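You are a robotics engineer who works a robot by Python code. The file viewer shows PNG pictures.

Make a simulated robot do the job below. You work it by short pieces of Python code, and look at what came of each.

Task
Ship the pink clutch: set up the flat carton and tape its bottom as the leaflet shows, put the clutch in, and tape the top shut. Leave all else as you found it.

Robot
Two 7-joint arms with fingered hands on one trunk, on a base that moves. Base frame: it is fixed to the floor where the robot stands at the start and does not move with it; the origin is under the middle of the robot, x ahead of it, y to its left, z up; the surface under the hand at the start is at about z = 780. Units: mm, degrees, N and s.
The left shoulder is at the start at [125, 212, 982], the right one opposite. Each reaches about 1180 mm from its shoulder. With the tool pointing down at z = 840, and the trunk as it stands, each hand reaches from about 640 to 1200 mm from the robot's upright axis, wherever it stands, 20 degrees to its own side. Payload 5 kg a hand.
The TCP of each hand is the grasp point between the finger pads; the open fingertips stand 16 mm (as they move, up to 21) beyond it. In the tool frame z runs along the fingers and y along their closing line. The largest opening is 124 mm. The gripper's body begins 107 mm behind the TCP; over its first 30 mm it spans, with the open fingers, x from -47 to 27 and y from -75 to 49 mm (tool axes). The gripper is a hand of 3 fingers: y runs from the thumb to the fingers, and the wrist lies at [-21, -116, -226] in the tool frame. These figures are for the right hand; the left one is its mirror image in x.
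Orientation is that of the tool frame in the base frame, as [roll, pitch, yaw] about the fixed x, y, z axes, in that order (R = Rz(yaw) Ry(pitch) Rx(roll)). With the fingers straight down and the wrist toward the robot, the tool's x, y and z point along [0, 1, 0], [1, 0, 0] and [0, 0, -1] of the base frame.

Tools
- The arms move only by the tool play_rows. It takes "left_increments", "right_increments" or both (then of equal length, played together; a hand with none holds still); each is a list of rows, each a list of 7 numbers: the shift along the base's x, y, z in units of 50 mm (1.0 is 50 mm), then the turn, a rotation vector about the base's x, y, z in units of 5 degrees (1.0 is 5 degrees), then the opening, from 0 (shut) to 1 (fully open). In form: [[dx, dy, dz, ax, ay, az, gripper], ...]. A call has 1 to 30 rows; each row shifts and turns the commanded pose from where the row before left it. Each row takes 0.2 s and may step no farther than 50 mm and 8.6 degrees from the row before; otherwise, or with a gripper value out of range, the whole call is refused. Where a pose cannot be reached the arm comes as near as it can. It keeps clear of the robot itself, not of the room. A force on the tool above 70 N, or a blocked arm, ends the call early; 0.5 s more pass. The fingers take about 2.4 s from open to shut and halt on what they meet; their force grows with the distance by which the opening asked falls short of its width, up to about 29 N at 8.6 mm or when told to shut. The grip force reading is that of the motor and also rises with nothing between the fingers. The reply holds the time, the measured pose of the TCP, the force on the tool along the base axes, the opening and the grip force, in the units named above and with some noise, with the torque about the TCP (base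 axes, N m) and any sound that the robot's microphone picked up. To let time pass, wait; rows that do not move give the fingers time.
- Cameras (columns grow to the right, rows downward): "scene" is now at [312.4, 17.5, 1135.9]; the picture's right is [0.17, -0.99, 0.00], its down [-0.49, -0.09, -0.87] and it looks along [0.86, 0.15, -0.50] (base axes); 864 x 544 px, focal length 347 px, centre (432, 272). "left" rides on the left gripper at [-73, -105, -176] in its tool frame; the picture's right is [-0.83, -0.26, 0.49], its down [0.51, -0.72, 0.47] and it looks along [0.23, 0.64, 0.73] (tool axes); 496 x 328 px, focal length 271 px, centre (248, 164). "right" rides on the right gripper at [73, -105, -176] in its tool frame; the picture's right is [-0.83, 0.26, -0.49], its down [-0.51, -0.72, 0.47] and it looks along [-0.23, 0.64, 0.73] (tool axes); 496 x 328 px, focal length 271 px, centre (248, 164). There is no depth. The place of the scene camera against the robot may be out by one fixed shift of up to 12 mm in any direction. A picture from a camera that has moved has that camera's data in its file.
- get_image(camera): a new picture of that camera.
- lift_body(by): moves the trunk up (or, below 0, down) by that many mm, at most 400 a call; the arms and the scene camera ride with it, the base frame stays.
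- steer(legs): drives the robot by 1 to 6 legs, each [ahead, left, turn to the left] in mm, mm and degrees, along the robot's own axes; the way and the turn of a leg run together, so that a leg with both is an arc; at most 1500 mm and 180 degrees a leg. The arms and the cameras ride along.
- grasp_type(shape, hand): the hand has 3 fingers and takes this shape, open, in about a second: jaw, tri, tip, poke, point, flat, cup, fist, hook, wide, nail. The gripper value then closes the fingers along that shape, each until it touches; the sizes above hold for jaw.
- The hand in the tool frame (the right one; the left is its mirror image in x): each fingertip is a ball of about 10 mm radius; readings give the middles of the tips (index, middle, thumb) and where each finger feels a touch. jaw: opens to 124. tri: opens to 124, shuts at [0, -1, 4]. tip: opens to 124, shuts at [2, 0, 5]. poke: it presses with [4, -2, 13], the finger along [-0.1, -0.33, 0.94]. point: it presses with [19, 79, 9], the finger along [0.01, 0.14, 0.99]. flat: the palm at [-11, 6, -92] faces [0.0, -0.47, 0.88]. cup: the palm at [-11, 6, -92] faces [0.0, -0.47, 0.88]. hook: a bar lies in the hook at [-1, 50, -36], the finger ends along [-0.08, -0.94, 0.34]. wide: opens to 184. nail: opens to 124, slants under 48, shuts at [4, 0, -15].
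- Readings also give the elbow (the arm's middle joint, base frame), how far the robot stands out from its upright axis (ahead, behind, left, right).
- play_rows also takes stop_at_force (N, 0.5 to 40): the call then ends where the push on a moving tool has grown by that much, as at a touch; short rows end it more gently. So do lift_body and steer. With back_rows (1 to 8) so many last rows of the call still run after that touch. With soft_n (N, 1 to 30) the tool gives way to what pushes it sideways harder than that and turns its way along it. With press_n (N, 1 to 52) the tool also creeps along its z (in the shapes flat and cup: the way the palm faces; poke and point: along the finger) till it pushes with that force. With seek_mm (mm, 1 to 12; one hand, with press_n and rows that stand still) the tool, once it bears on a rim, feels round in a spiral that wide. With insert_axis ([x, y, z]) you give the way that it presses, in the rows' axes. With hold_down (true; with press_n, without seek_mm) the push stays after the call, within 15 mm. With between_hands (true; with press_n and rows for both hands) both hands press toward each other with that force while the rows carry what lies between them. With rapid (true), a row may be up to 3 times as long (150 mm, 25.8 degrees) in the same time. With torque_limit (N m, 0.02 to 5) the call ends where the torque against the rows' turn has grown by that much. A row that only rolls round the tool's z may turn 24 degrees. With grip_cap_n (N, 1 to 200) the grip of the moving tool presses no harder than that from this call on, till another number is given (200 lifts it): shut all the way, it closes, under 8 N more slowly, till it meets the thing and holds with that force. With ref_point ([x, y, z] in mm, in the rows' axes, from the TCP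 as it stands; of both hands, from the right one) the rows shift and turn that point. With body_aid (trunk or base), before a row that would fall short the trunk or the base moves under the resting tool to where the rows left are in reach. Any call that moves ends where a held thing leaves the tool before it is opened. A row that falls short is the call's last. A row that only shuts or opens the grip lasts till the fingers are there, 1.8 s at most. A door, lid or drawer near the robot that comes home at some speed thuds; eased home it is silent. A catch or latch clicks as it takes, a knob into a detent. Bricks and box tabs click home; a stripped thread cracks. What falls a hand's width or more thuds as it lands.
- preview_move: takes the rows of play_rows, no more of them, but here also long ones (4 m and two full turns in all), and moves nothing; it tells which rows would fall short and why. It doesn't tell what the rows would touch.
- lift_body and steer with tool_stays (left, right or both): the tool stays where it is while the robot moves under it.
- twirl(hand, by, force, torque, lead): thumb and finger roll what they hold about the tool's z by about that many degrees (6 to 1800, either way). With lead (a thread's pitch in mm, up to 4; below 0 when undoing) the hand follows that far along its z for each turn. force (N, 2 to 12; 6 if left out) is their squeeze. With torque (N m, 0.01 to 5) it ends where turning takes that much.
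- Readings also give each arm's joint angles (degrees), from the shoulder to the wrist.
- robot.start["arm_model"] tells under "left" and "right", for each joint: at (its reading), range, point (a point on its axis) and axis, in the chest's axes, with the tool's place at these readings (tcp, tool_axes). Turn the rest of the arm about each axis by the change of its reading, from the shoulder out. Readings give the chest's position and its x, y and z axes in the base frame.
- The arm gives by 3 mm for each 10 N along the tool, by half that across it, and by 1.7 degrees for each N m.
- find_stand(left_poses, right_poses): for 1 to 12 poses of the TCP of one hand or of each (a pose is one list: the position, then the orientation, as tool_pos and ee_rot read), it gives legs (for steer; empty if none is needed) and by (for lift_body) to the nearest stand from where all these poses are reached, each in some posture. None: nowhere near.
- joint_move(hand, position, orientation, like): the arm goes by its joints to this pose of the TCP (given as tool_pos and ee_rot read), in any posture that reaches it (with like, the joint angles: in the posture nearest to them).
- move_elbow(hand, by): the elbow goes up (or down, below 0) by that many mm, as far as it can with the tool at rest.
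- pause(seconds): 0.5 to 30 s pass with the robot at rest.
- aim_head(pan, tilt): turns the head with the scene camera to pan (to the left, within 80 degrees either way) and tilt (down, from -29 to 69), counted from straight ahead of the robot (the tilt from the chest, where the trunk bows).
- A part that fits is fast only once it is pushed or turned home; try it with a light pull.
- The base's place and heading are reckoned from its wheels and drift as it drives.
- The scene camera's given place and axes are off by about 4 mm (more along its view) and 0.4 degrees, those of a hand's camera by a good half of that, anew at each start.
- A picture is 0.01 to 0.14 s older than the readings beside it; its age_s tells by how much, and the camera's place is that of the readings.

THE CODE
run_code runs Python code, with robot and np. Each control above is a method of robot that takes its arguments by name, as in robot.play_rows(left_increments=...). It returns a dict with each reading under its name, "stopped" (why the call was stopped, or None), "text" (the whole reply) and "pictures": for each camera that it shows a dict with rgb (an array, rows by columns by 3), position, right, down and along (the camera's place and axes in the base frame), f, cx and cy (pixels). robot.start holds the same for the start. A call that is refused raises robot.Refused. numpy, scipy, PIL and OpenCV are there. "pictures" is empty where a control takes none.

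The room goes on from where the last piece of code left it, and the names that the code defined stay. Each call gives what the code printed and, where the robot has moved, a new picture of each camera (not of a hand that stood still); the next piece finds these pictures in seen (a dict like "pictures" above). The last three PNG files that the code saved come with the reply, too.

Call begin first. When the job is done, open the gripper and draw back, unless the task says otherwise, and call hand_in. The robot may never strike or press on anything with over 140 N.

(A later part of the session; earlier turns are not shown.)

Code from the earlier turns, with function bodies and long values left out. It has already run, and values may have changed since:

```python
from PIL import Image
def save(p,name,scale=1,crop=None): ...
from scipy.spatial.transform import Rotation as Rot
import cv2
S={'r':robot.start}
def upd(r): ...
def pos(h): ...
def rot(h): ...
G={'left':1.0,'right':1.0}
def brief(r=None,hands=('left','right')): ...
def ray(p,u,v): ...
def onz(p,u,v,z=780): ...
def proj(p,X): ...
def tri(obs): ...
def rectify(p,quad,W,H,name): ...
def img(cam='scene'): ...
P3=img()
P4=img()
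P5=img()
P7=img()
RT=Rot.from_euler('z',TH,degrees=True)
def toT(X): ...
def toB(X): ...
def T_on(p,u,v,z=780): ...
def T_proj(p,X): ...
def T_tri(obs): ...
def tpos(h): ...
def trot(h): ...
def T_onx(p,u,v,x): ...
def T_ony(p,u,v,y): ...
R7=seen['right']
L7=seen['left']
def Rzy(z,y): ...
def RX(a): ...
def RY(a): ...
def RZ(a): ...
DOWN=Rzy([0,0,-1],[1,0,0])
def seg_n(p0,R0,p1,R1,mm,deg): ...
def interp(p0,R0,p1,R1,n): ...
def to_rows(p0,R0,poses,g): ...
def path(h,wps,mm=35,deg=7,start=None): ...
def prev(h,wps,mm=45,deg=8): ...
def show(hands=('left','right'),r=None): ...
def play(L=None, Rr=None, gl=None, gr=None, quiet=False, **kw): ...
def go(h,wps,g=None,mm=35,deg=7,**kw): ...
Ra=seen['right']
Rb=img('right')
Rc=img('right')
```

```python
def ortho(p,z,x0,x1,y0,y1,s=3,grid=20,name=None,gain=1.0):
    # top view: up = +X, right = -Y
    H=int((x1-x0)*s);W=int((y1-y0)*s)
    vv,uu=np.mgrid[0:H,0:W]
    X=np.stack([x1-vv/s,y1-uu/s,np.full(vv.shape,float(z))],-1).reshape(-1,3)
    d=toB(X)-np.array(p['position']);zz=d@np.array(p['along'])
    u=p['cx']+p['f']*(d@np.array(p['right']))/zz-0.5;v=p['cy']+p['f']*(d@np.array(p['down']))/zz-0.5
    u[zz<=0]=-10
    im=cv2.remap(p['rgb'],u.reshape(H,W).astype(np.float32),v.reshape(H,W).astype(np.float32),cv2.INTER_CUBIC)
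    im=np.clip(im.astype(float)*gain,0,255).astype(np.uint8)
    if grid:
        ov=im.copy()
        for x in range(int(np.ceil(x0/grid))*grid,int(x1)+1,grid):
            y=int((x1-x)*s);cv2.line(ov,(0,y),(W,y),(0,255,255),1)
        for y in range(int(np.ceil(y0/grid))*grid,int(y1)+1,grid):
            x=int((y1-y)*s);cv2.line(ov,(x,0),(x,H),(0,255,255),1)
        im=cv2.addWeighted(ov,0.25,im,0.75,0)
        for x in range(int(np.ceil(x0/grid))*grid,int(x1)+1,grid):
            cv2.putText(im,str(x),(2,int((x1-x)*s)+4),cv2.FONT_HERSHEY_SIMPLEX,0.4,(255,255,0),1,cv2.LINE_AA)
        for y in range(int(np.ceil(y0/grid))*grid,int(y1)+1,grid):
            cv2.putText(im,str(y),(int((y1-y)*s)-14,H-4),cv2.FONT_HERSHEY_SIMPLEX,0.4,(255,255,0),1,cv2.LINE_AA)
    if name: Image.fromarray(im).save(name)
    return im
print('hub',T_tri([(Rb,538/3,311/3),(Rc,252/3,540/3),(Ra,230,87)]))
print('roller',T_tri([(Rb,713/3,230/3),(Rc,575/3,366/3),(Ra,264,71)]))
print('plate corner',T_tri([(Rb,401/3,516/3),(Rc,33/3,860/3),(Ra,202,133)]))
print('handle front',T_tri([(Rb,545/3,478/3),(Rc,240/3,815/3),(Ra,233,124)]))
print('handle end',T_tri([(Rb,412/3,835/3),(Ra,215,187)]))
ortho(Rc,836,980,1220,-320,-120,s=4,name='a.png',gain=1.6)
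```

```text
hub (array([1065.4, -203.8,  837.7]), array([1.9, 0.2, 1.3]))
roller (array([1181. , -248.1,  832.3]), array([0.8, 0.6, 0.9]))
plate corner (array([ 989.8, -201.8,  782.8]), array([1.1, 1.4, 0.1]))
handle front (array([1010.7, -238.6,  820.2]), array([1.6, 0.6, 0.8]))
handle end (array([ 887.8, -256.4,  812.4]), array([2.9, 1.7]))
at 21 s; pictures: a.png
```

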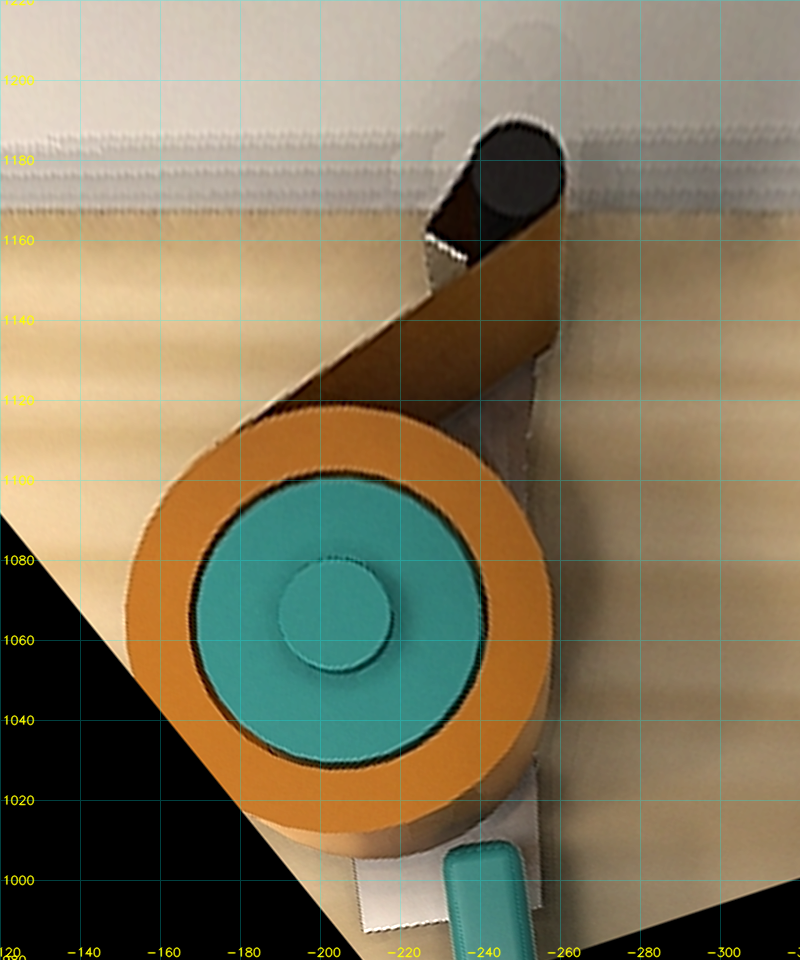

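```python
r=go('right',[([900,-300,900],DOWN),([720,-200,1000],DOWN)]); Rd=img('right')
upd(robot.aim_head(pan=-8,tilt=42)); P8=img()
a=ortho(Rb,820,860,1080,-320,-160,s=3); b=ortho(Ra,820,860,1080,-320,-160,s=3); c=ortho(Rb,787,860,1080,-320,-160,s=3)
Image.fromarray(np.hstack([a,b,c])).save('a.png')
ortho(P8,788,540,940,-320,220,s=2,name='b.png')
```

```text
t 24.4 stopped: None
  R [ 720.8 -199.2 1000.3] z [0.02, -0.01, -1.0] y [1.0, 0.0, 0.02] F [-0.4  0.2  0.2] T [0.03, 0.02, 0.02] gap 123.6 gf 0.0 jaw J [136, 53, -63, 118, -107, 99, -121] elb [ 432. -574. 1025.]
at 26 s; pictures: scene, right, a.png, b.png
```

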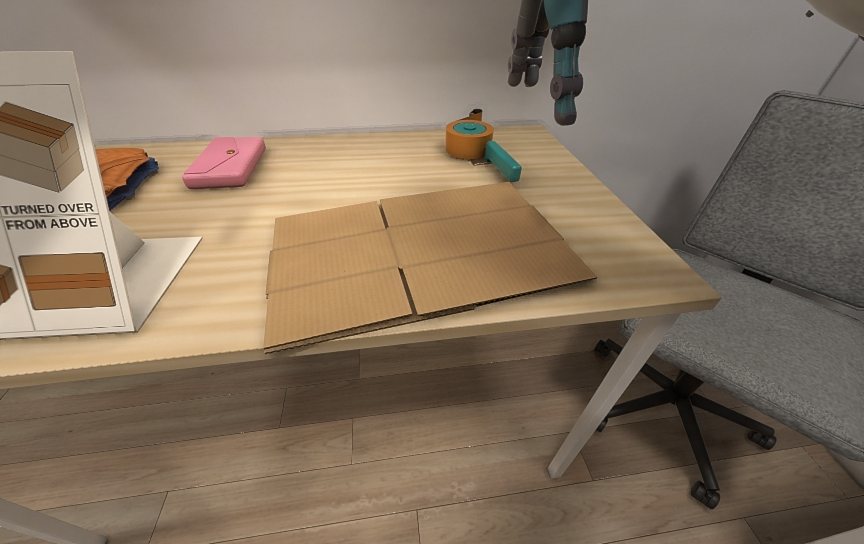

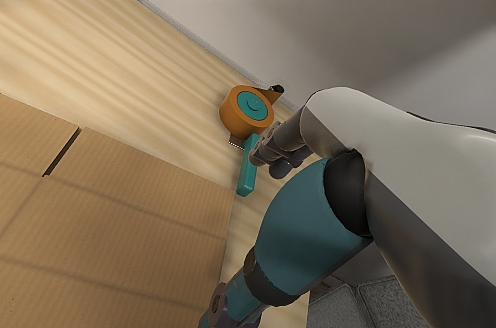

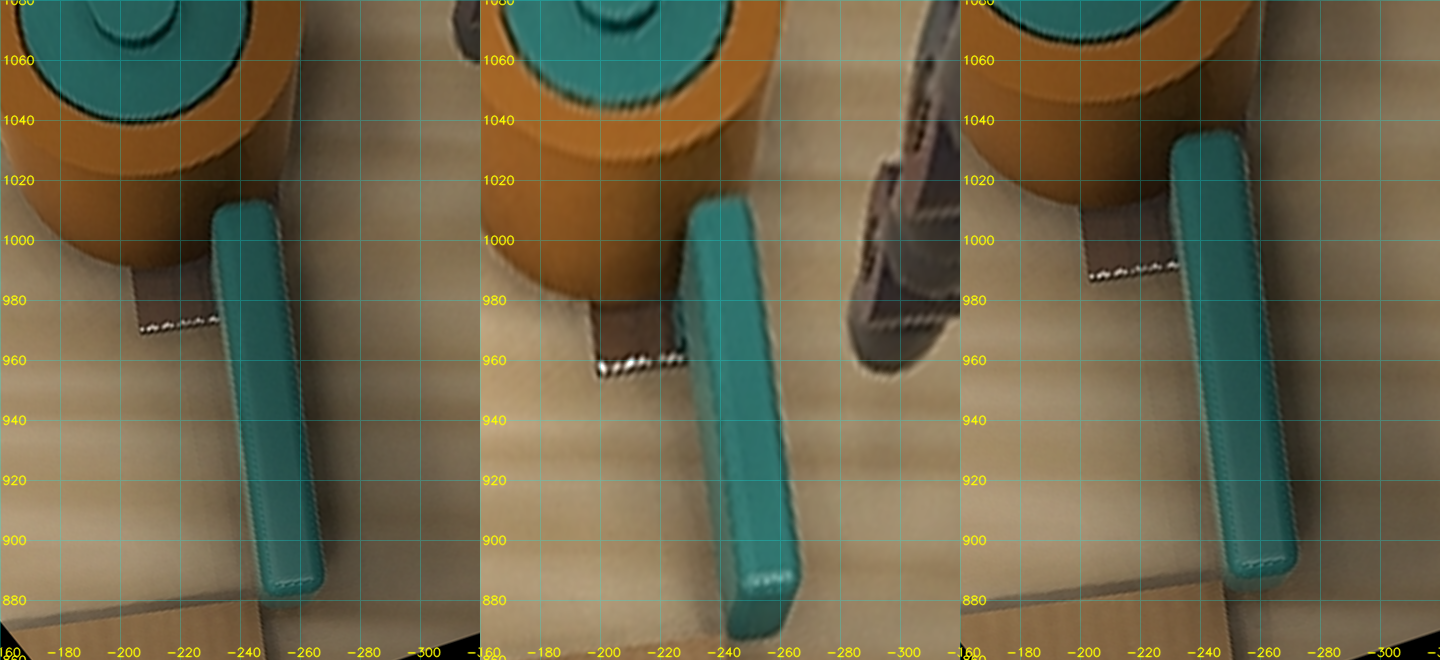

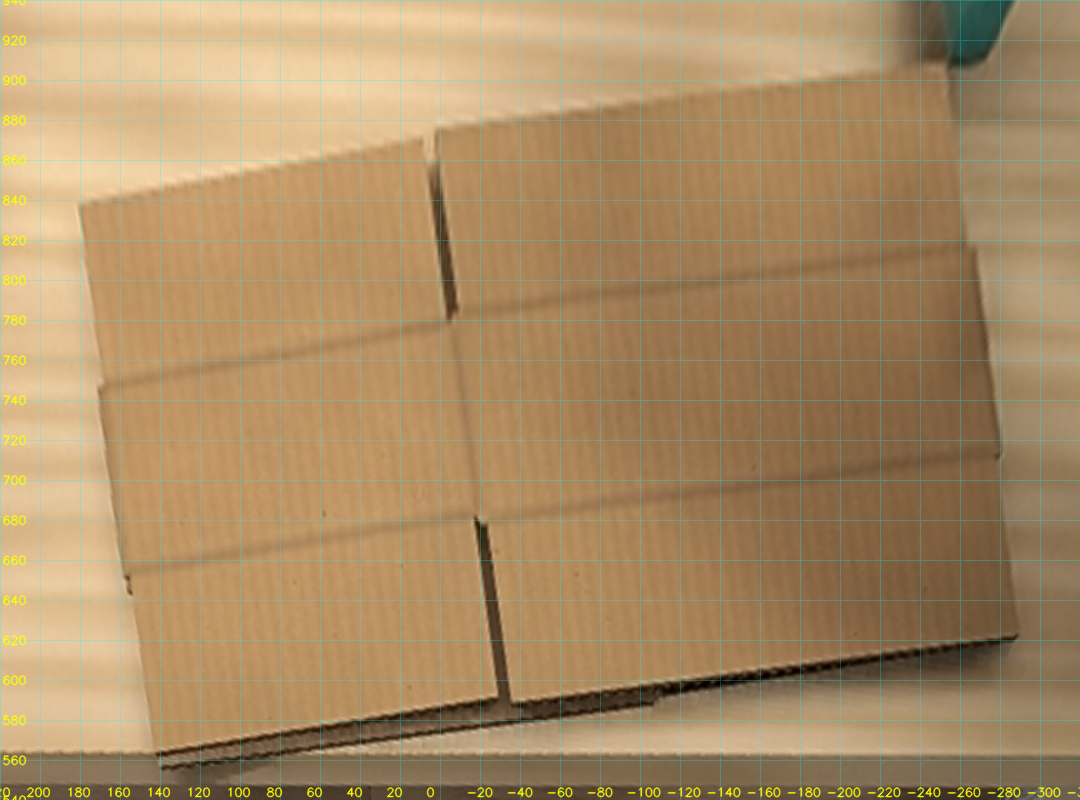

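```python
def zoom(p,box,s,name=None,step=10,gain=1.0):
    x0,y0,x1,y1=box
    im=cv2.resize(p['rgb'][y0:y1,x0:x1],None,fx=s,fy=s,interpolation=cv2.INTER_CUBIC)
    im=np.clip(im.astype(float)*gain,0,255).astype(np.uint8)
    if step:
        for u in range(int(np.ceil(x0/step))*step,x1,step):
            x=int((u-x0)*s);cv2.line(im,(x,0),(x,6),(255,255,0),1);cv2.putText(im,str(u),(x-10,18),cv2.FONT_HERSHEY_SIMPLEX,0.35,(255,255,0),1,cv2.LINE_AA)
        for v in range(int(np.ceil(y0/step))*step,y1,step):
            y=int((v-y0)*s);cv2.line(im,(0,y),(6,y),(255,255,0),1);cv2.putText(im,str(v),(8,y+4),cv2.FONT_HERSHEY_SIMPLEX,0.35,(255,255,0),1,cv2.LINE_AA)
    if name: Image.fromarray(im).save(name)
    return im
print('far right',T_tri([(Rb,360/3,830/3),(Rd,233,189),(Ra,203,191),(P8,510.5,182)]))
print('slot far end',T_tri([(Rd,46,176),(R7,68,184),(P8,387,227),(L7,441,174)]))
print('slot near end',T_tri([(R7,31,237),(P8,400,267),(L7,494,218)]))
print('far left',T_tri([(P8,275,218),(L7,335,198)]))
zoom(P8,(250,230,610,370),4,'a.png',20,1.2)
```

```text
far right (array([ 884.2, -243.7,  798.6]), array([3.8, 2.4, 1.8, 1.5]))
slot far end (array([758.4,  -6.7, 804. ]), array([2.7, 0.4, 1.2, 1.7]))
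slot near end (array([658.7, -18.2, 806.2]), array([1.3, 1.5, 2. ]))
far left (array([820.9, 177.9, 797.7]), array([1.6, 1.2]))
at 26 s; pictures: a.png
```

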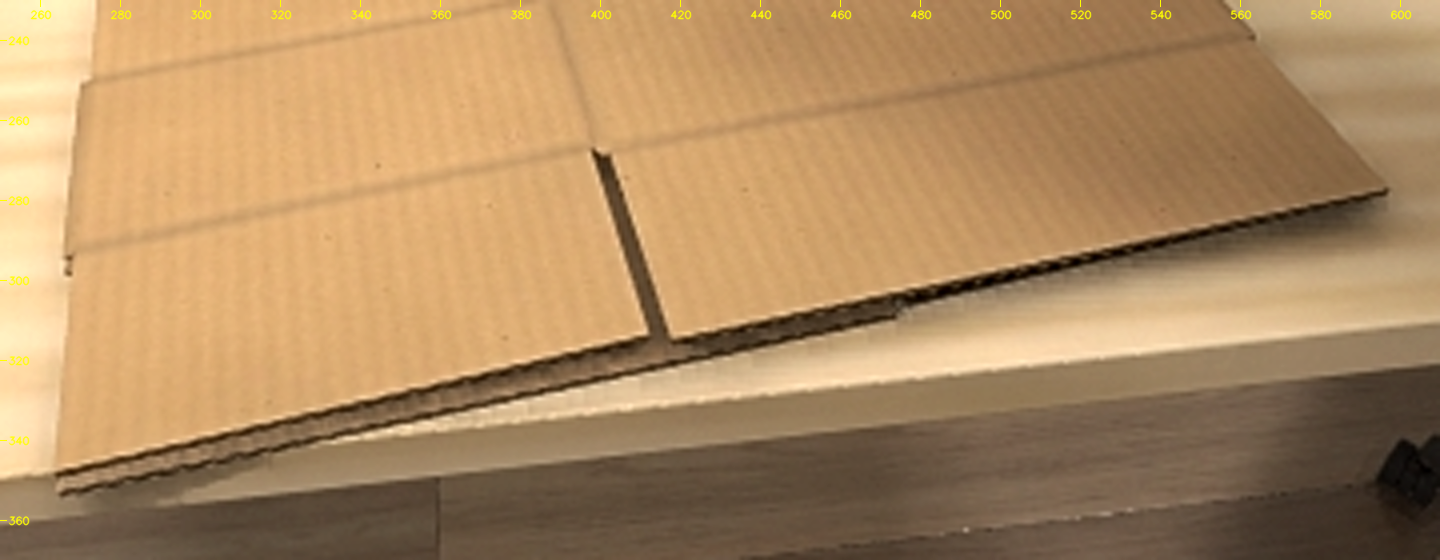

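```python
upd(robot.aim_head(pan=0,tilt=22))
Rs=Rzy([0,0,-1],[0,1,0])
r=go('right',[([680,-120,950],Rs)])
def tips(h):
    return [tpos(h)+trot(h).apply(t) for t in S['r'][h+'_fingertips']]
ims=[];CAL=[]
def snap(h='right',box=(380,20,800,480)):
    p=img(); im=p['rgb'].copy()
    for t in tips(h):
        u,v=T_proj(p,t); cv2.circle(im,(int(u),int(v)),1,(255,0,0),-1)
    CAL.append((p,tips(h)))
    return im[box[1]:box[3],box[0]:box[2]]
ims.append(snap())
for sh in ('flat','hook','point','poke','wide'):
    r=upd(robot.grasp_type(shape=sh,hand='right')); print(sh,r['right_fingertips'],r['right_finger_gap']); ims.append(snap())
Image.fromarray(np.vstack([np.hstack(ims[:3]),np.hstack(ims[3:])])).save('a.png')
r=upd(robot.grasp_type(shape='jaw',hand='right'))
```

```text
t 29.4 stopped: None
  R [ 694.  -152.5  971.3] z [0.0, -0.01, -1.0] y [0.59, 0.81, -0.0] F [-0.3 -0.5 -0.1] T [0.01, 0.02, 0.0] gap 123.6 gf 0.1 jaw J [115, 47, -40, 114, -91, 93, -172] elb [ 458. -547.  915.]
   > right hand out of reach, approached as far as the arm can: row 9 (row 9: joint 7 at its end (1 is at the shoulder); short by 8.0 mm and 7.0 degrees)
flat [[15.9, 114.6, -24.7], [-14.9, 123.9, -16.6], [60.6, 63.7, -56.7]] 0.2
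hook [[12.4, 45.6, -17.4], [-15.2, 50.8, -9.0], [60.4, 61.0, -52.8]] 40.0
point [[18.6, 78.0, 0.1], [-13.3, -10.0, -62.8], [23.7, 40.7, -33.6]] 0.1
poke [[4.3, 5.6, 5.2], [-13.8, -3.7, -52.7], [14.1, -0.5, -45.2]] 0.1
wide [[8.0, 97.3, -14.9], [-15.5, 98.0, -15.7], [-0.7, -96.6, -11.5]] 173.6
at 37 s; pictures: scene, right, a.png
```

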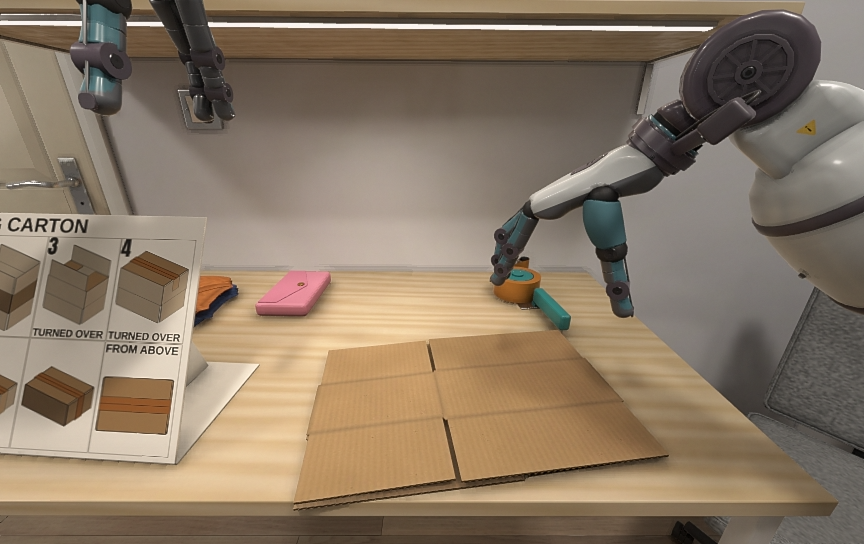

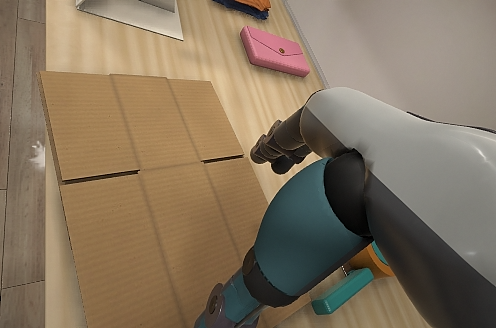

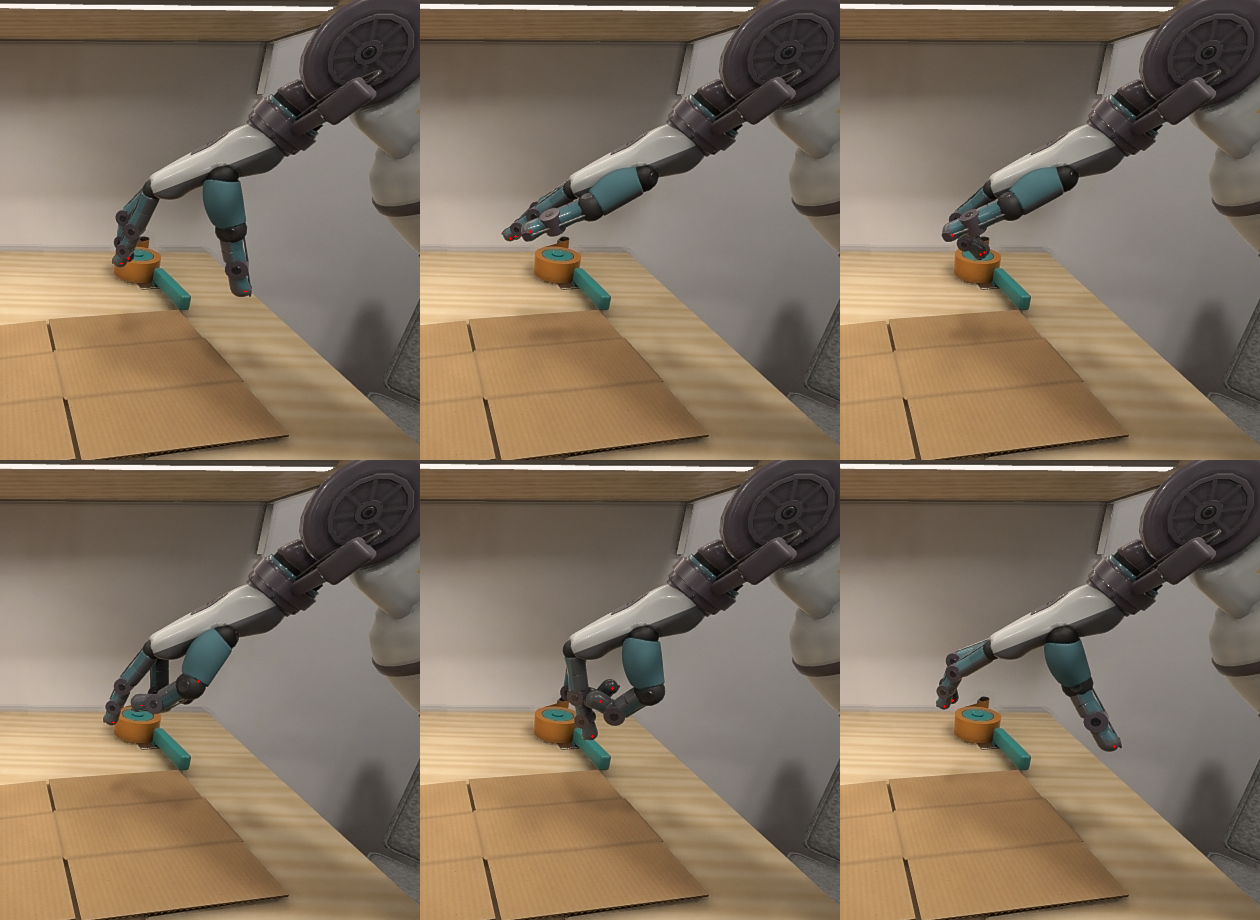

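```python
AM=robot.start['arm_model']
def _mk(h):
    m=AM[h]; ax=np.array(m['axis'],float); ax/=np.linalg.norm(ax,axis=1)[:,None]
    U,_,Vt=np.linalg.svd(np.array(m['tool_axes']).T)
    return dict(q0=np.array(m['at']),ax=ax,pt=np.array(m['point'],float),tcp=np.array(m['tcp'],float),R=U@Vt,lo=np.array(m['range'])[:,0],hi=np.array(m['range'])[:,1])
KM={h:_mk(h) for h in('left','right')}
def rodr(a,t):
    K=np.array([[0,-a[2],a[1]],[a[2],0,-a[0]],[-a[1],a[0],0]]);return np.eye(3)+np.sin(t)*K+(1-np.cos(t))*K@K
def chest(dz=0,shift=(0,0,0)):
    r=S['r'];U,_,Vt=np.linalg.svd(np.array(r['chest axes']).T)
    return toT(r['chest position'])+np.array(shift)+[0,0,dz],RT.inv().as_matrix()@(U@Vt)
def fk(h,q,ch=None):
    k=KM[h];cp,cR=ch or chest();R=cR.copy();t=cp.copy();axs=[];pts=[]
    for i in range(7):
        axs.append(R@k['ax'][i]);pts.append(R@k['pt'][i]+t)
        Ri=rodr(k['ax'][i],np.radians(q[i]-k['q0'][i]))
        t=t+R@(k['pt'][i]-Ri@k['pt'][i]);R=R@Ri
    return R@k['tcp']+t,R@k['R'],np.array(axs),np.array(pts)
def jq(h): return np.array(S['r'][h+'_joint angles'],float)
def ik(h,p,R,q,ch=None,it=60,center=0.0):
    k=KM[h];q=np.array(q,float);ch=ch or chest();Rm=R.as_matrix();mid=(k['lo']+k['hi'])/2;half=(k['hi']-k['lo'])/2
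    for n in range(it):
        pp,RR,ax,pt=fk(h,q,ch)
        e=np.r_[(p-pp)/300,Rot.from_matrix(Rm@RR.T).as_rotvec()]
        if np.linalg.norm(e)<1e-3 and (center==0 or n>it//2): break
        J=np.vstack([np.cross(ax,pp-pt).T/300,ax.T])
        free=np.ones(7,bool)
        for _ in range(3):
            Jf=J*free;Ji=Jf.T@np.linalg.inv(Jf@Jf.T+1e-3*np.eye(6));dq=Ji@e
            if center and n<it//2: dq+=(np.eye(7)-Ji@Jf)@(-center*((q-mid)/half)**5*free)
            dq=np.degrees(dq);dq*=min(1,15/max(1e-9,np.abs(dq).max()))
            bad=((q<=k['lo']+1e-6)&(dq<0))|((q>=k['hi']-1e-6)&(dq>0))
            if not (bad&free).any(): break
            free&=~bad
        q=np.clip(q+dq,k['lo'],k['hi'])
    pp,RR,ax,pt=fk(h,q,ch)
    return q,np.linalg.norm(p-pp),np.degrees(Rot.from_matrix(Rm@RR.T).magnitude()),pt
for h in('left','right'):
    p,R,ax,pt=fk(h,jq(h));print(p,tpos(h),np.degrees((Rot.from_matrix(R)*trot(h).inv()).magnitude()),pt[3],pt[5])
    print('axis7 in tool',np.round(R.T@ax[6],3),'wrist',R.T@(pt[5]-p))
ims=[]
for i in (0,3,4,5):
    p,t=CAL[i]
    for tt in (t[0],t[2]) if i in(0,5) else (t[0],):
        u,v=T_proj(p,tt);b=(int(u)-25,int(v)-30,int(u)+15,int(v)+15);im=zoom(p,b,6,None,10,1.6);cv2.circle(im,(int((u-b[0])*6),int((v-b[1])*6)),3,(255,0,0),-1);ims.append(im);print(i,tt,u,v)
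Image.fromarray(np.hstack(ims)).save('a.png')
```

```text
[ 654.6  238.4 1172.8] [ 655.7  237.4 1173.2] 0.1896676602893806 [ 427.5  565.7 1098. ] [ 538.9  259.7 1398.3]
axis7 in tool [ 0.  -0.6 -0.8] wrist [  21.4 -115.7 -225.5]
[ 694.2 -151.7  970.9] [ 693.7 -152.6  971.4] 0.13410523756607423 [ 461.5 -546.1  914.7] [ 642.3 -256.4 1196.9]
axis7 in tool [-0.   0.6  0.8] wrist [ -21.4 -115.8 -225.5]
0 [729.1 -89.9 967.4] 501.052923859186 283.967346053858
0 [ 651.1 -211.2  968.9] 625.8023306880615 311.82829517969344
3 [724.8 -78.8 971.1] 493.0383827494651 282.751470607863
4 [ 693.5 -145.9  966.3] 552.670739664587 296.9147336339825
5 [744.8 -69.3 986.2] 484.20552597442406 266.19325385341364
5 [ 637.  -230.7  983.2] 654.3001123113246 306.21819555365624
at 37 s; pictures: a.png
```

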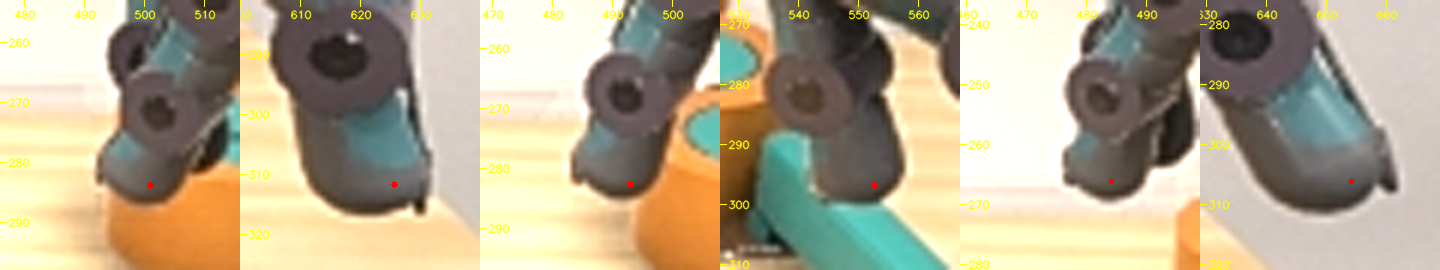

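```python
from scipy.optimize import least_squares
OBS=[(CAL[0][0],CAL[0][1][0],500,279.5),(CAL[0][0],CAL[0][1][2],621,306),(CAL[3][0],CAL[3][1][0],491,277.5),(CAL[4][0],CAL[4][1][0],549.5,292),(CAL[5][0],CAL[5][1][0],483.5,262),(CAL[5][0],CAL[5][1][2],649.5,301)]
Re=seen['right'];P9=seen['scene']
a=zoom(P9,(480,250,590,340),6,None,10);b=zoom(Re,(20,50,270,200),3.6,None,20)
Image.fromarray(np.hstack([a,b])).save('a.png')
zoom(P9,(280,320,690,520),3.4,'b.png',20)
```

```text
at 37 s; pictures: a.png, b.png
```

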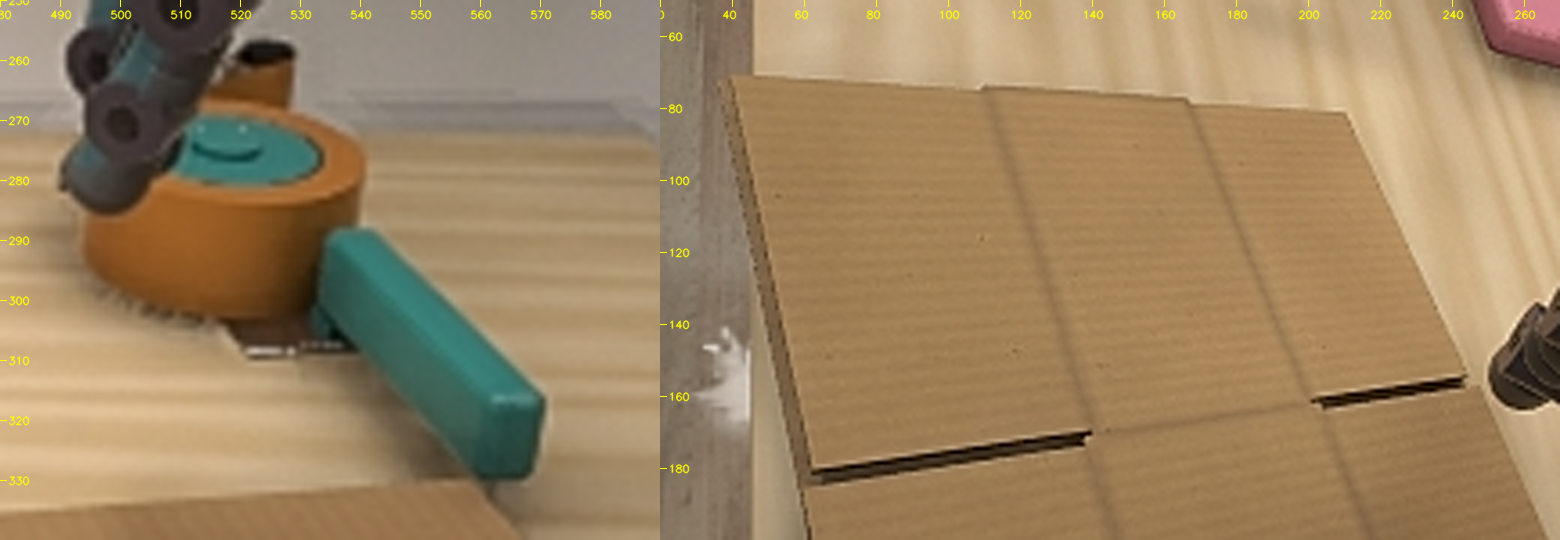

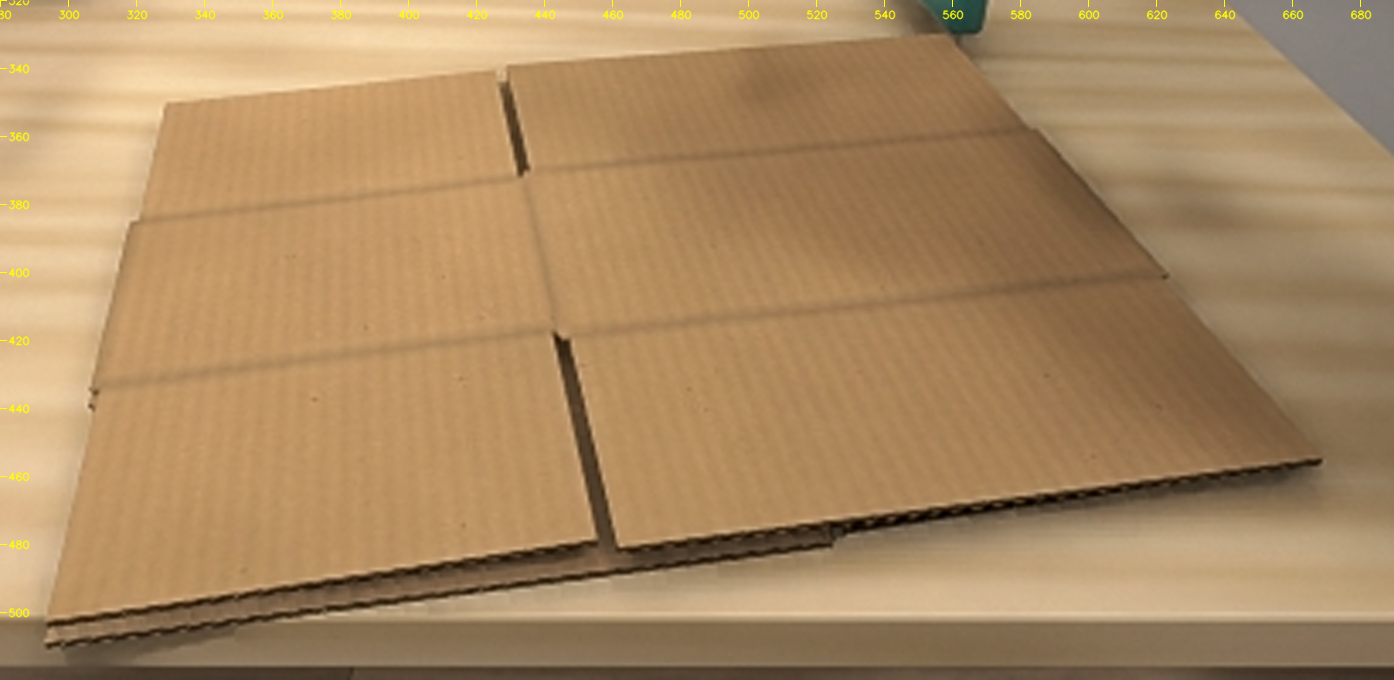

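```python
def corr(p,x,base=False):
    M=np.column_stack([p['right'],p['down'],p['along']]); q=dict(p)
    q['position']=np.array(p['position'])+(toB(x[:3]) if base else M@x[:3])
    M2=M@Rot.from_rotvec(np.radians(x[3:6])).as_matrix()
    q['right'],q['down'],q['along']=M2.T; return q
PTS=dict(
 hub=[('r',Rb,538/3,311/3),('r',Rc,252/3,540/3),('s',P9,517.8,273.2)],
 roller=[('r',Rb,713/3,230/3),('r',Rc,575/3,366/3),('s',P9,524,258.5)],
 plate=[('r',Rb,401/3,516/3),('r',Rc,33/3,860/3),('s',P9,521,309)],
 fr=[('r',Rb,360/3,830/3),('s',P9,559,330),('r',Rd,233,189)],
 fl=[('r',Re,210.5,81),('s',P9,328.5,350.5)],
 nl=[('r',Re,39.5,71),('s',P9,294,502.5),('s',P8,264,347.5)],
 nlb=[('r',Re,36.5,72.5),('s',P9,293.5,509),('s',P8,265,352.5)],
 wl_n=[('r',Re,109.5,74),('s',P9,306.5,434.5),('s',P8,265.5,293.5)],
 wl_f=[('r',Re,166.5,77.3),('s',P9,318.5,385.5),('s',P8,270,250.5)],
 sl_n=[('r',Re,139.5,169.5),('s',P9,442.5,417),('s',P8,398,266.5)],
 sl_f=[('r',Re,201,161),('s',P9,432.5,372.3)],
 sn=[('r',Re,62.3,180),('s',P9,455,478),('s',P8,412,313)],
 sp1=[('r',Re,109.5,116.2),('s',P9,387.3,416)],
)
names=list(PTS);X0=np.array([T_tri([o[1:] for o in PTS[n]])[0] for n in names])
def res(x):
    cs,cr=x[:6],x[6:12];X=x[12:].reshape(-1,3);e=[]
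    for p,t,u,v in OBS: e+=list((T_proj(corr(p,cs,True),t)-[u,v])/1.2)
    for n,Xi in zip(names,X):
        for c,p,u,v in PTS[n]: e+=list((T_proj(corr(p,cs,True) if c=='s' else corr(p,cr),Xi)-[u,v])/0.7)
    e+=list(cs[:3]/8)+list(cs[3:]/0.4)+list(cr[:3]/2)+list(cr[3:]/0.22)
    e.append((X[names.index('plate')][2]-782)/2); e.append((X[names.index('nlb')][2]-783)/2)
    return np.array(e)
sol=least_squares(res,np.r_[np.zeros(12),X0.ravel()]);print(np.round(sol.x[:12],2).tolist(),np.sqrt(np.mean(sol.fun**2)))
for n,Xi in zip(names,sol.x[12:].reshape(-1,3)):print(n,Xi)
CS=sol.x[:6].copy();CR=sol.x[6:12].copy();CL=np.zeros(6)
def fix(p,cam): return corr(p,CS,True) if cam=='scene' else corr(p,CR if cam=='right' else CL)
def img(cam='scene'): return fix(robot.get_image(camera=cam)['pictures'][cam],cam)
def last(cam='scene'): return fix(seen[cam],cam)
p=fix(P9,'scene')
for n,(u,v,z) in dict(wr_n=(623.5,400.5,797),wr_f=(585.5,358,797),nr=(668,455,797),edge=(600,502,780),edge2=(100,500,780),bm=(524.5,479,783)).items(): print(n,T_on(p,u,v,z))
```

```text
[-10.16, -1.45, 0.61, -0.46, -0.17, -0.44, -0.27, -2.26, 0.95, -0.1, 0.07, -0.26] 0.8874576273350544
hub [1067.4 -203.7  836. ]
roller [1184.6 -248.   829.9]
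plate [ 991.7 -201.   781.2]
fr [ 889.2 -245.9  790.9]
fl [825.5 184.  784.2]
nl [550.8 142.5 786.6]
nlb [547.  142.2 782.5]
wl_n [639.9 159.8 785.1]
wl_f [733.9 173.5 784.1]
sl_n [663.2 -16.2 792.9]
sl_f [760.3  -2.1 790. ]
sn [574.6 -28.  793.8]
sp1 [628.6  50.4 826.2]
wr_n [ 693.1 -273.   797. ]
wr_f [ 791.5 -258.8  797. ]
nr [ 604.4 -280.7  797. ]
edge [ 559.1 -183.9  780. ]
edge2 [556.2 354.6 780. ]
bm [ 582.8 -107.8  783. ]
at 37 s; pictures: none, as the robot has not moved
```

```python
def jmove(h,p,R,like=None):
    kw={} if like is None else dict(like=[float(x) for x in like])
    r=upd(robot.joint_move(hand=h,position=[float(x) for x in toB(p)],orientation=[float(x) for x in (RT*R).as_euler('xyz',degrees=True)],**kw)); show([h]); return r
def qflip(q):
    q=np.array(q,float);w=lambda a:(a+180)%360-180
    q[4]=w(q[4]+180);q[5]=-q[5];q[6]=w(q[6]+180);return q
q=qflip(jq('right'));print(q,fk('right',q)[0],tpos('right'))
Rr0=Rzy([0,0,-1],[-0.14,0.99,0])
pt=np.array([700,-330,1000.])
qq,e1,e2,pts=ik('right',pt,Rr0,q,center=0.1);print(qq,e1,e2,pts[3])
try: jmove('right',pt,Rr0,qq)
except robot.Refused as e: print('refused',e)
```

```text
[115.3  47.  -39.8 114.   89.2 -92.9   7.7] [ 694.1 -151.8  971.1] [ 693.7 -152.6  971.4]
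[ 125.6   57.4  -50.8   90.7  121.7 -104.8  -51.7] 4.1519611937194324e-05 8.860981671795564e-06 [ 406.1 -600.   977.6]
t 43.2 stopped: None
  R [ 700.9 -329.7 1000.1] z [0.0, -0.0, -1.0] y [-0.14, 0.99, -0.0] F [ 0.1 -1.  -0.1] T [0.03, -0.01, 0.0] gap 116.6 gf 0.0 jaw J [136, 60, -65, 91, 127, -100, -55] elb [ 387. -613. 1013.]
at 43 s; pictures: scene, right
```

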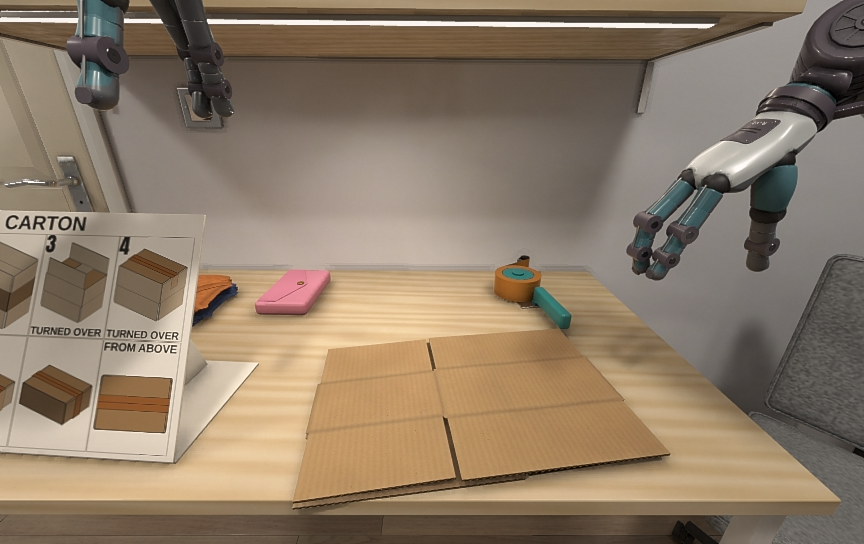

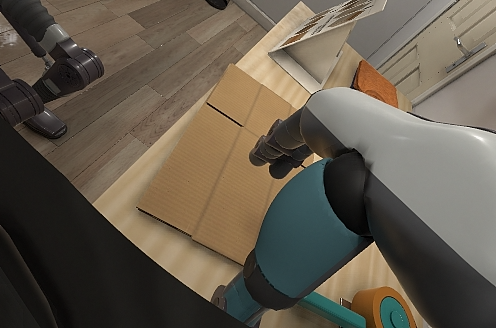

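```python
r=upd(robot.lift_body(by=160)); show(); print(r['chest position'],r['chest axes'],r['trunk travel left (down, up)'],r['stands out'])
r=upd(robot.grasp_type(shape='point',hand='left')); print(r['left_fingertips'])
upd(robot.aim_head(pan=-5,tilt=45)); p=img(); print(toT(p['position']),toT(p['along']))
```

```text
t 47.8 stopped: None
  L [ 655.1  237.7 1332.2] z [-0.0, 0.0, -1.0] y [1.0, 0.0, -0.0] F [ 0.7 -0.2  0.5] T [0.02, -0.0, 0.0] gap 123.8 gf 0.1 jaw J [136, 47, -50, 105, 79, -115, 50] elb [ 420.  545. 1243.]
  R [ 701.  -329.7 1159.9] z [0.01, -0.0, -1.0] y [-0.14, 0.99, -0.0] F [ 0.5  0.6 -0.1] T [-0.02, 0.02, -0.02] gap 116.6 gf 0.1 jaw J [109, 47, -34, 85, 111, -115, -50] elb [ 425. -547. 1087.]
[69.6, -21.2, 1152.8] [[0.7979, -0.2446, -0.5509], [0.2932, 0.9561, 0.0001], [0.5267, -0.1615, 0.8346]] [-335.0, 228.0] [799.0, 288.0, 641.0, 641.0]
[[-19.3, 83.3, -2.0], [13.5, -9.0, -66.1], [-24.3, 41.2, -32.7]]
[ 243.3   -9.7 1281.3] [ 0.7 -0.1 -0.7]
at 51 s; pictures: scene, right, left
```

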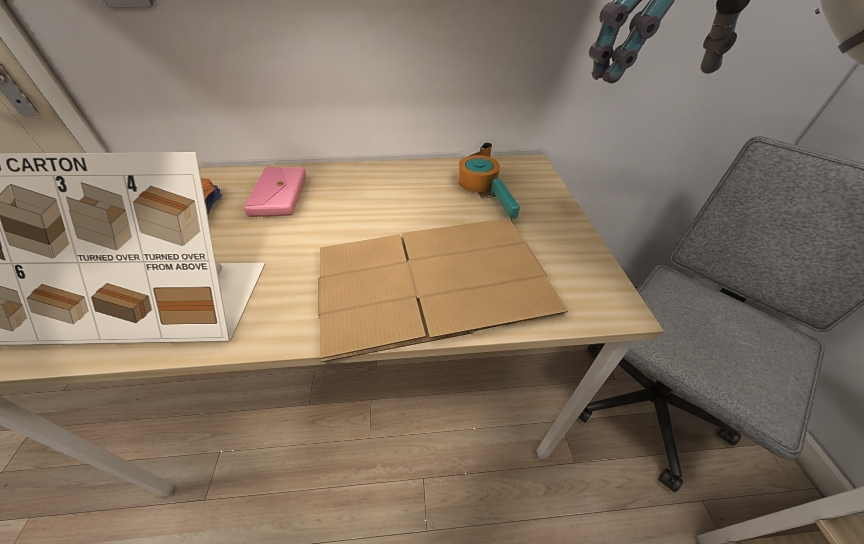

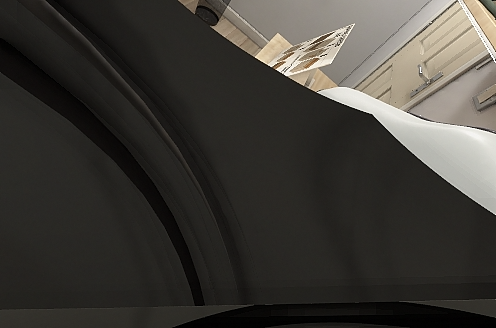

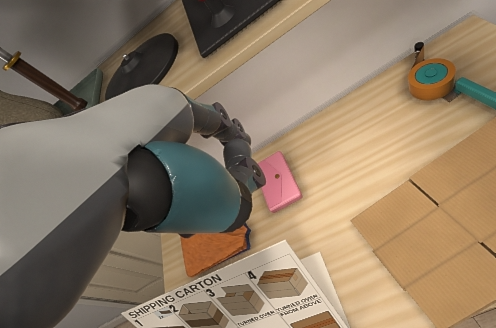

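```python
def at(R,tp,X): return (np.array(X,float)-R.apply(tp),R)
def both(wl,wr,mm=35,deg=7,**kw):
    L=[];Rr=[];sl=(tpos('left'),trot('left'));sr=(tpos('right'),trot('right'))
    for a,b in zip(wl,wr):
        a=(sl[0] if a[0] is None else np.array(a[0],float),sl[1] if a[1] is None else a[1]); b=(sr[0] if b[0] is None else np.array(b[0],float),sr[1] if b[1] is None else b[1])
        n=max(seg_n(*sl,*a,mm,deg),seg_n(*sr,*b,mm,deg));L+=interp(*sl,*a,n);Rr+=interp(*sr,*b,n);sl,sr=a,b
    return play(L=L,Rr=Rr,**kw)
CA=np.array([0.99,0.141,0]);CU=np.array([-0.141,0.99,0])
Rl0=RZ(-28)*DOWN; TPL=np.array([-19,80,0.])
Rr1=Rot.from_rotvec(-CA*np.radians(3))*Rr0; TPR=np.array([-4,72,4.5])
print(Rr1.apply([0,-72,2]),Rr1.apply(TPR))
wl=[at(Rl0,TPL,[684,170,1050]),at(Rl0,TPL,[684,192,840])]; wr=[at(Rr1,TPR,[750,-295,1000]),at(Rr1,TPR,[750,-295,840])]
prev('left',wl);prev('right',wr)
```

```text
[ 10.1 -71.3   1.8] [-6.1 71.5 -8.3]
every row is in reach
left fingertips at the last pose, as now bent (base frame): [[709.0, -16.0, 840.0], [671.0, 69.0, 909.0], [677.0, 10.0, 872.0]]
every row is in reach
right fingertips at the last pose, as now bent (base frame): [[620.0, -501.0, 842.0], [643.0, -504.0, 841.0], [605.0, -643.0, 851.0]]
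at 53 s; pictures: scene
```

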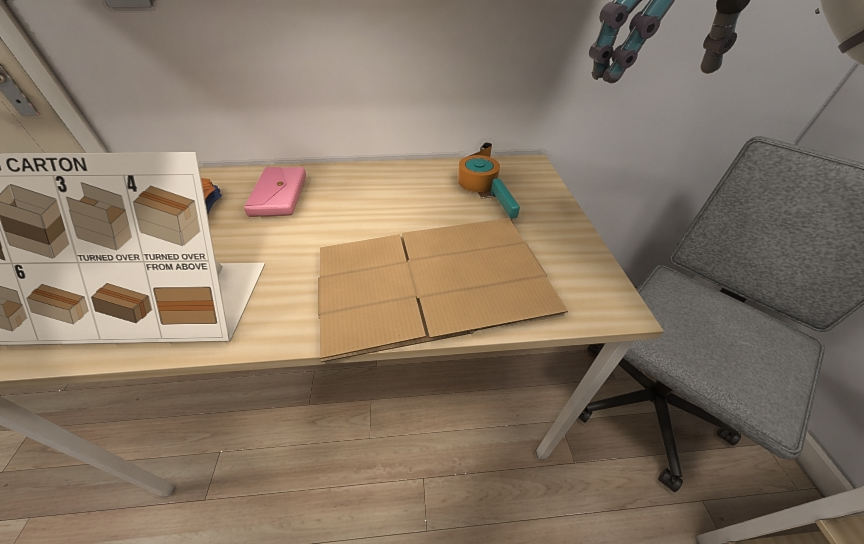

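```python
both(wl,wr); print(tips('left')[0],tips('right'))
```

```text
t 58.5 stopped: None
  L [623.1 247.3 837.3] z [-0.0, 0.0, -1.0] y [0.88, -0.47, -0.0] F [ 1.  -0.4 -0.2] T [-0.02, 0.01, -0.02] gap 0.2 gf 0.1 point J [92, 73, -66, 129, 61, -58, 32] elb [ 246.  659. 1062.]
  R [ 756.3 -366.4  848.5] z [0.0, -0.05, -1.0] y [-0.14, 0.99, -0.05] F [ 0.   0.2 -0.1] T [0.02, 0.01, 0.0] gap 116.6 gf 0.0 jaw J [94, 53, -52, 80, 104, -93, -75] elb [ 372. -580. 1008.]
[683.6 194.  837.6] [array([ 739. , -297.3,  840.5]), array([ 762.3, -292.9,  839.5]), array([ 766.2, -437.6,  850.6])]
at 58 s; pictures: scene, right, left
```

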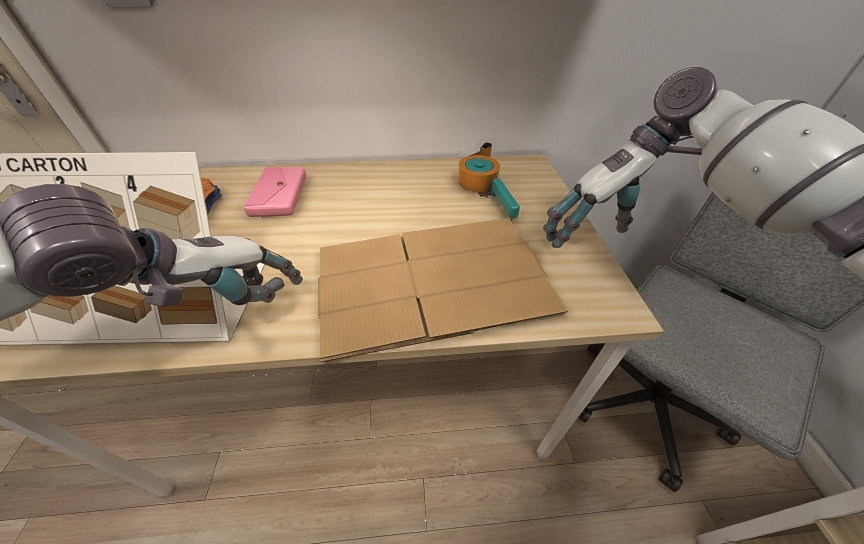

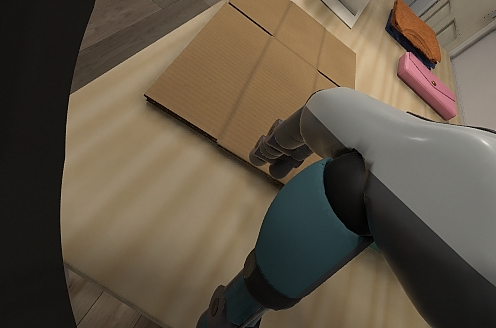

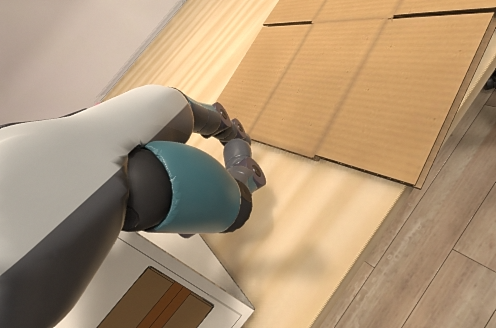

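```python
def rel(h,d,mm=35,g=None,**kw): return go(h,[(tpos(h)+np.array(d,float),None)],g=g,mm=mm,**kw)
rel('left',[0,0,-30]); rel('left',[0,0,-25],mm=2.5,stop_at_force=2.5); print(tips('left')[0])
rel('right',[0,0,-32]); rel('right',[0,0,-25],mm=2.5,stop_at_force=2.5); print(tips('right'))
```

```text
t 61.1 stopped: None
  L [623.5 246.4 808.8] z [-0.0, 0.0, -1.0] y [0.89, -0.46, -0.0] F [-0.6 -0.2 -0.9] T [0.01, -0.03, -0.02] gap 0.2 gf 0.0 point J [90, 72, -68, 128, 57, -56, 33] elb [ 244.  656. 1056.]
t 63.9 stopped: stopped in row 10 (left hand): the force on the tool changed by as much as was asked; the commanded pose now lies on the row's line, as far along as the tool got
  L [623.4 244.2 786.9] z [0.0, -0.0, -1.0] y [0.88, -0.47, 0.0] F [-0.7 -0.9  0.5] T [-0.07, -0.08, -0.03] gap 119.1 gf 0.1 point J [88, 72, -68, 128, 55, -54, 33] elb [ 246.  656. 1048.]
   > left_touch: [[-17.9, 77.1, 7.6], -, -]
   > stopped in row 10 (left hand): the force on the tool changed by as much as was asked; the commanded pose now lies on the row's line, as far along as the tool got
[684.2 191.4 788.2]
t 64.7 stopped: None
  R [ 754.7 -367.3  813.4] z [0.0, -0.05, -1.0] y [-0.14, 0.99, -0.05] F [ 0.7 -0.3  1.2] T [0.04, 0.0, 0.02] gap 116.6 gf 0.1 jaw J [92, 53, -52, 79, 103, -91, -77] elb [ 365. -577.  996.]
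   > left_touch: [[-19.1, 78.0, 7.6], -, -]
t 67.0 stopped: stopped in row 9 (right hand): the force on the tool changed by as much as was asked; the commanded pose now lies on the row's line, as far along as the tool got
  R [ 756.3 -366.1  799.5] z [0.0, -0.05, -1.0] y [-0.14, 0.99, -0.05] F [ 0.   0.3 -0.8] T [0.03, -0.0, 0.02] gap 116.6 gf 0.0 jaw J [90, 52, -52, 78, 102, -90, -78] elb [ 367. -571.  992.]
   > left_touch: [[-19.5, 77.8, 9.3], -, -]
   > right_touch: [-, [-10.4, 75.2, 16.0], -]
   > stopped in row 9 (right hand): the force on the tool changed by as much as was asked; the commanded pose now lies on the row's line, as far along as the tool got
[array([ 739. , -297. ,  791.6]), array([ 762.3, -292.6,  790.7]), array([ 766.2, -437.3,  801.5])]
at 67 s; pictures: scene, right, left
```

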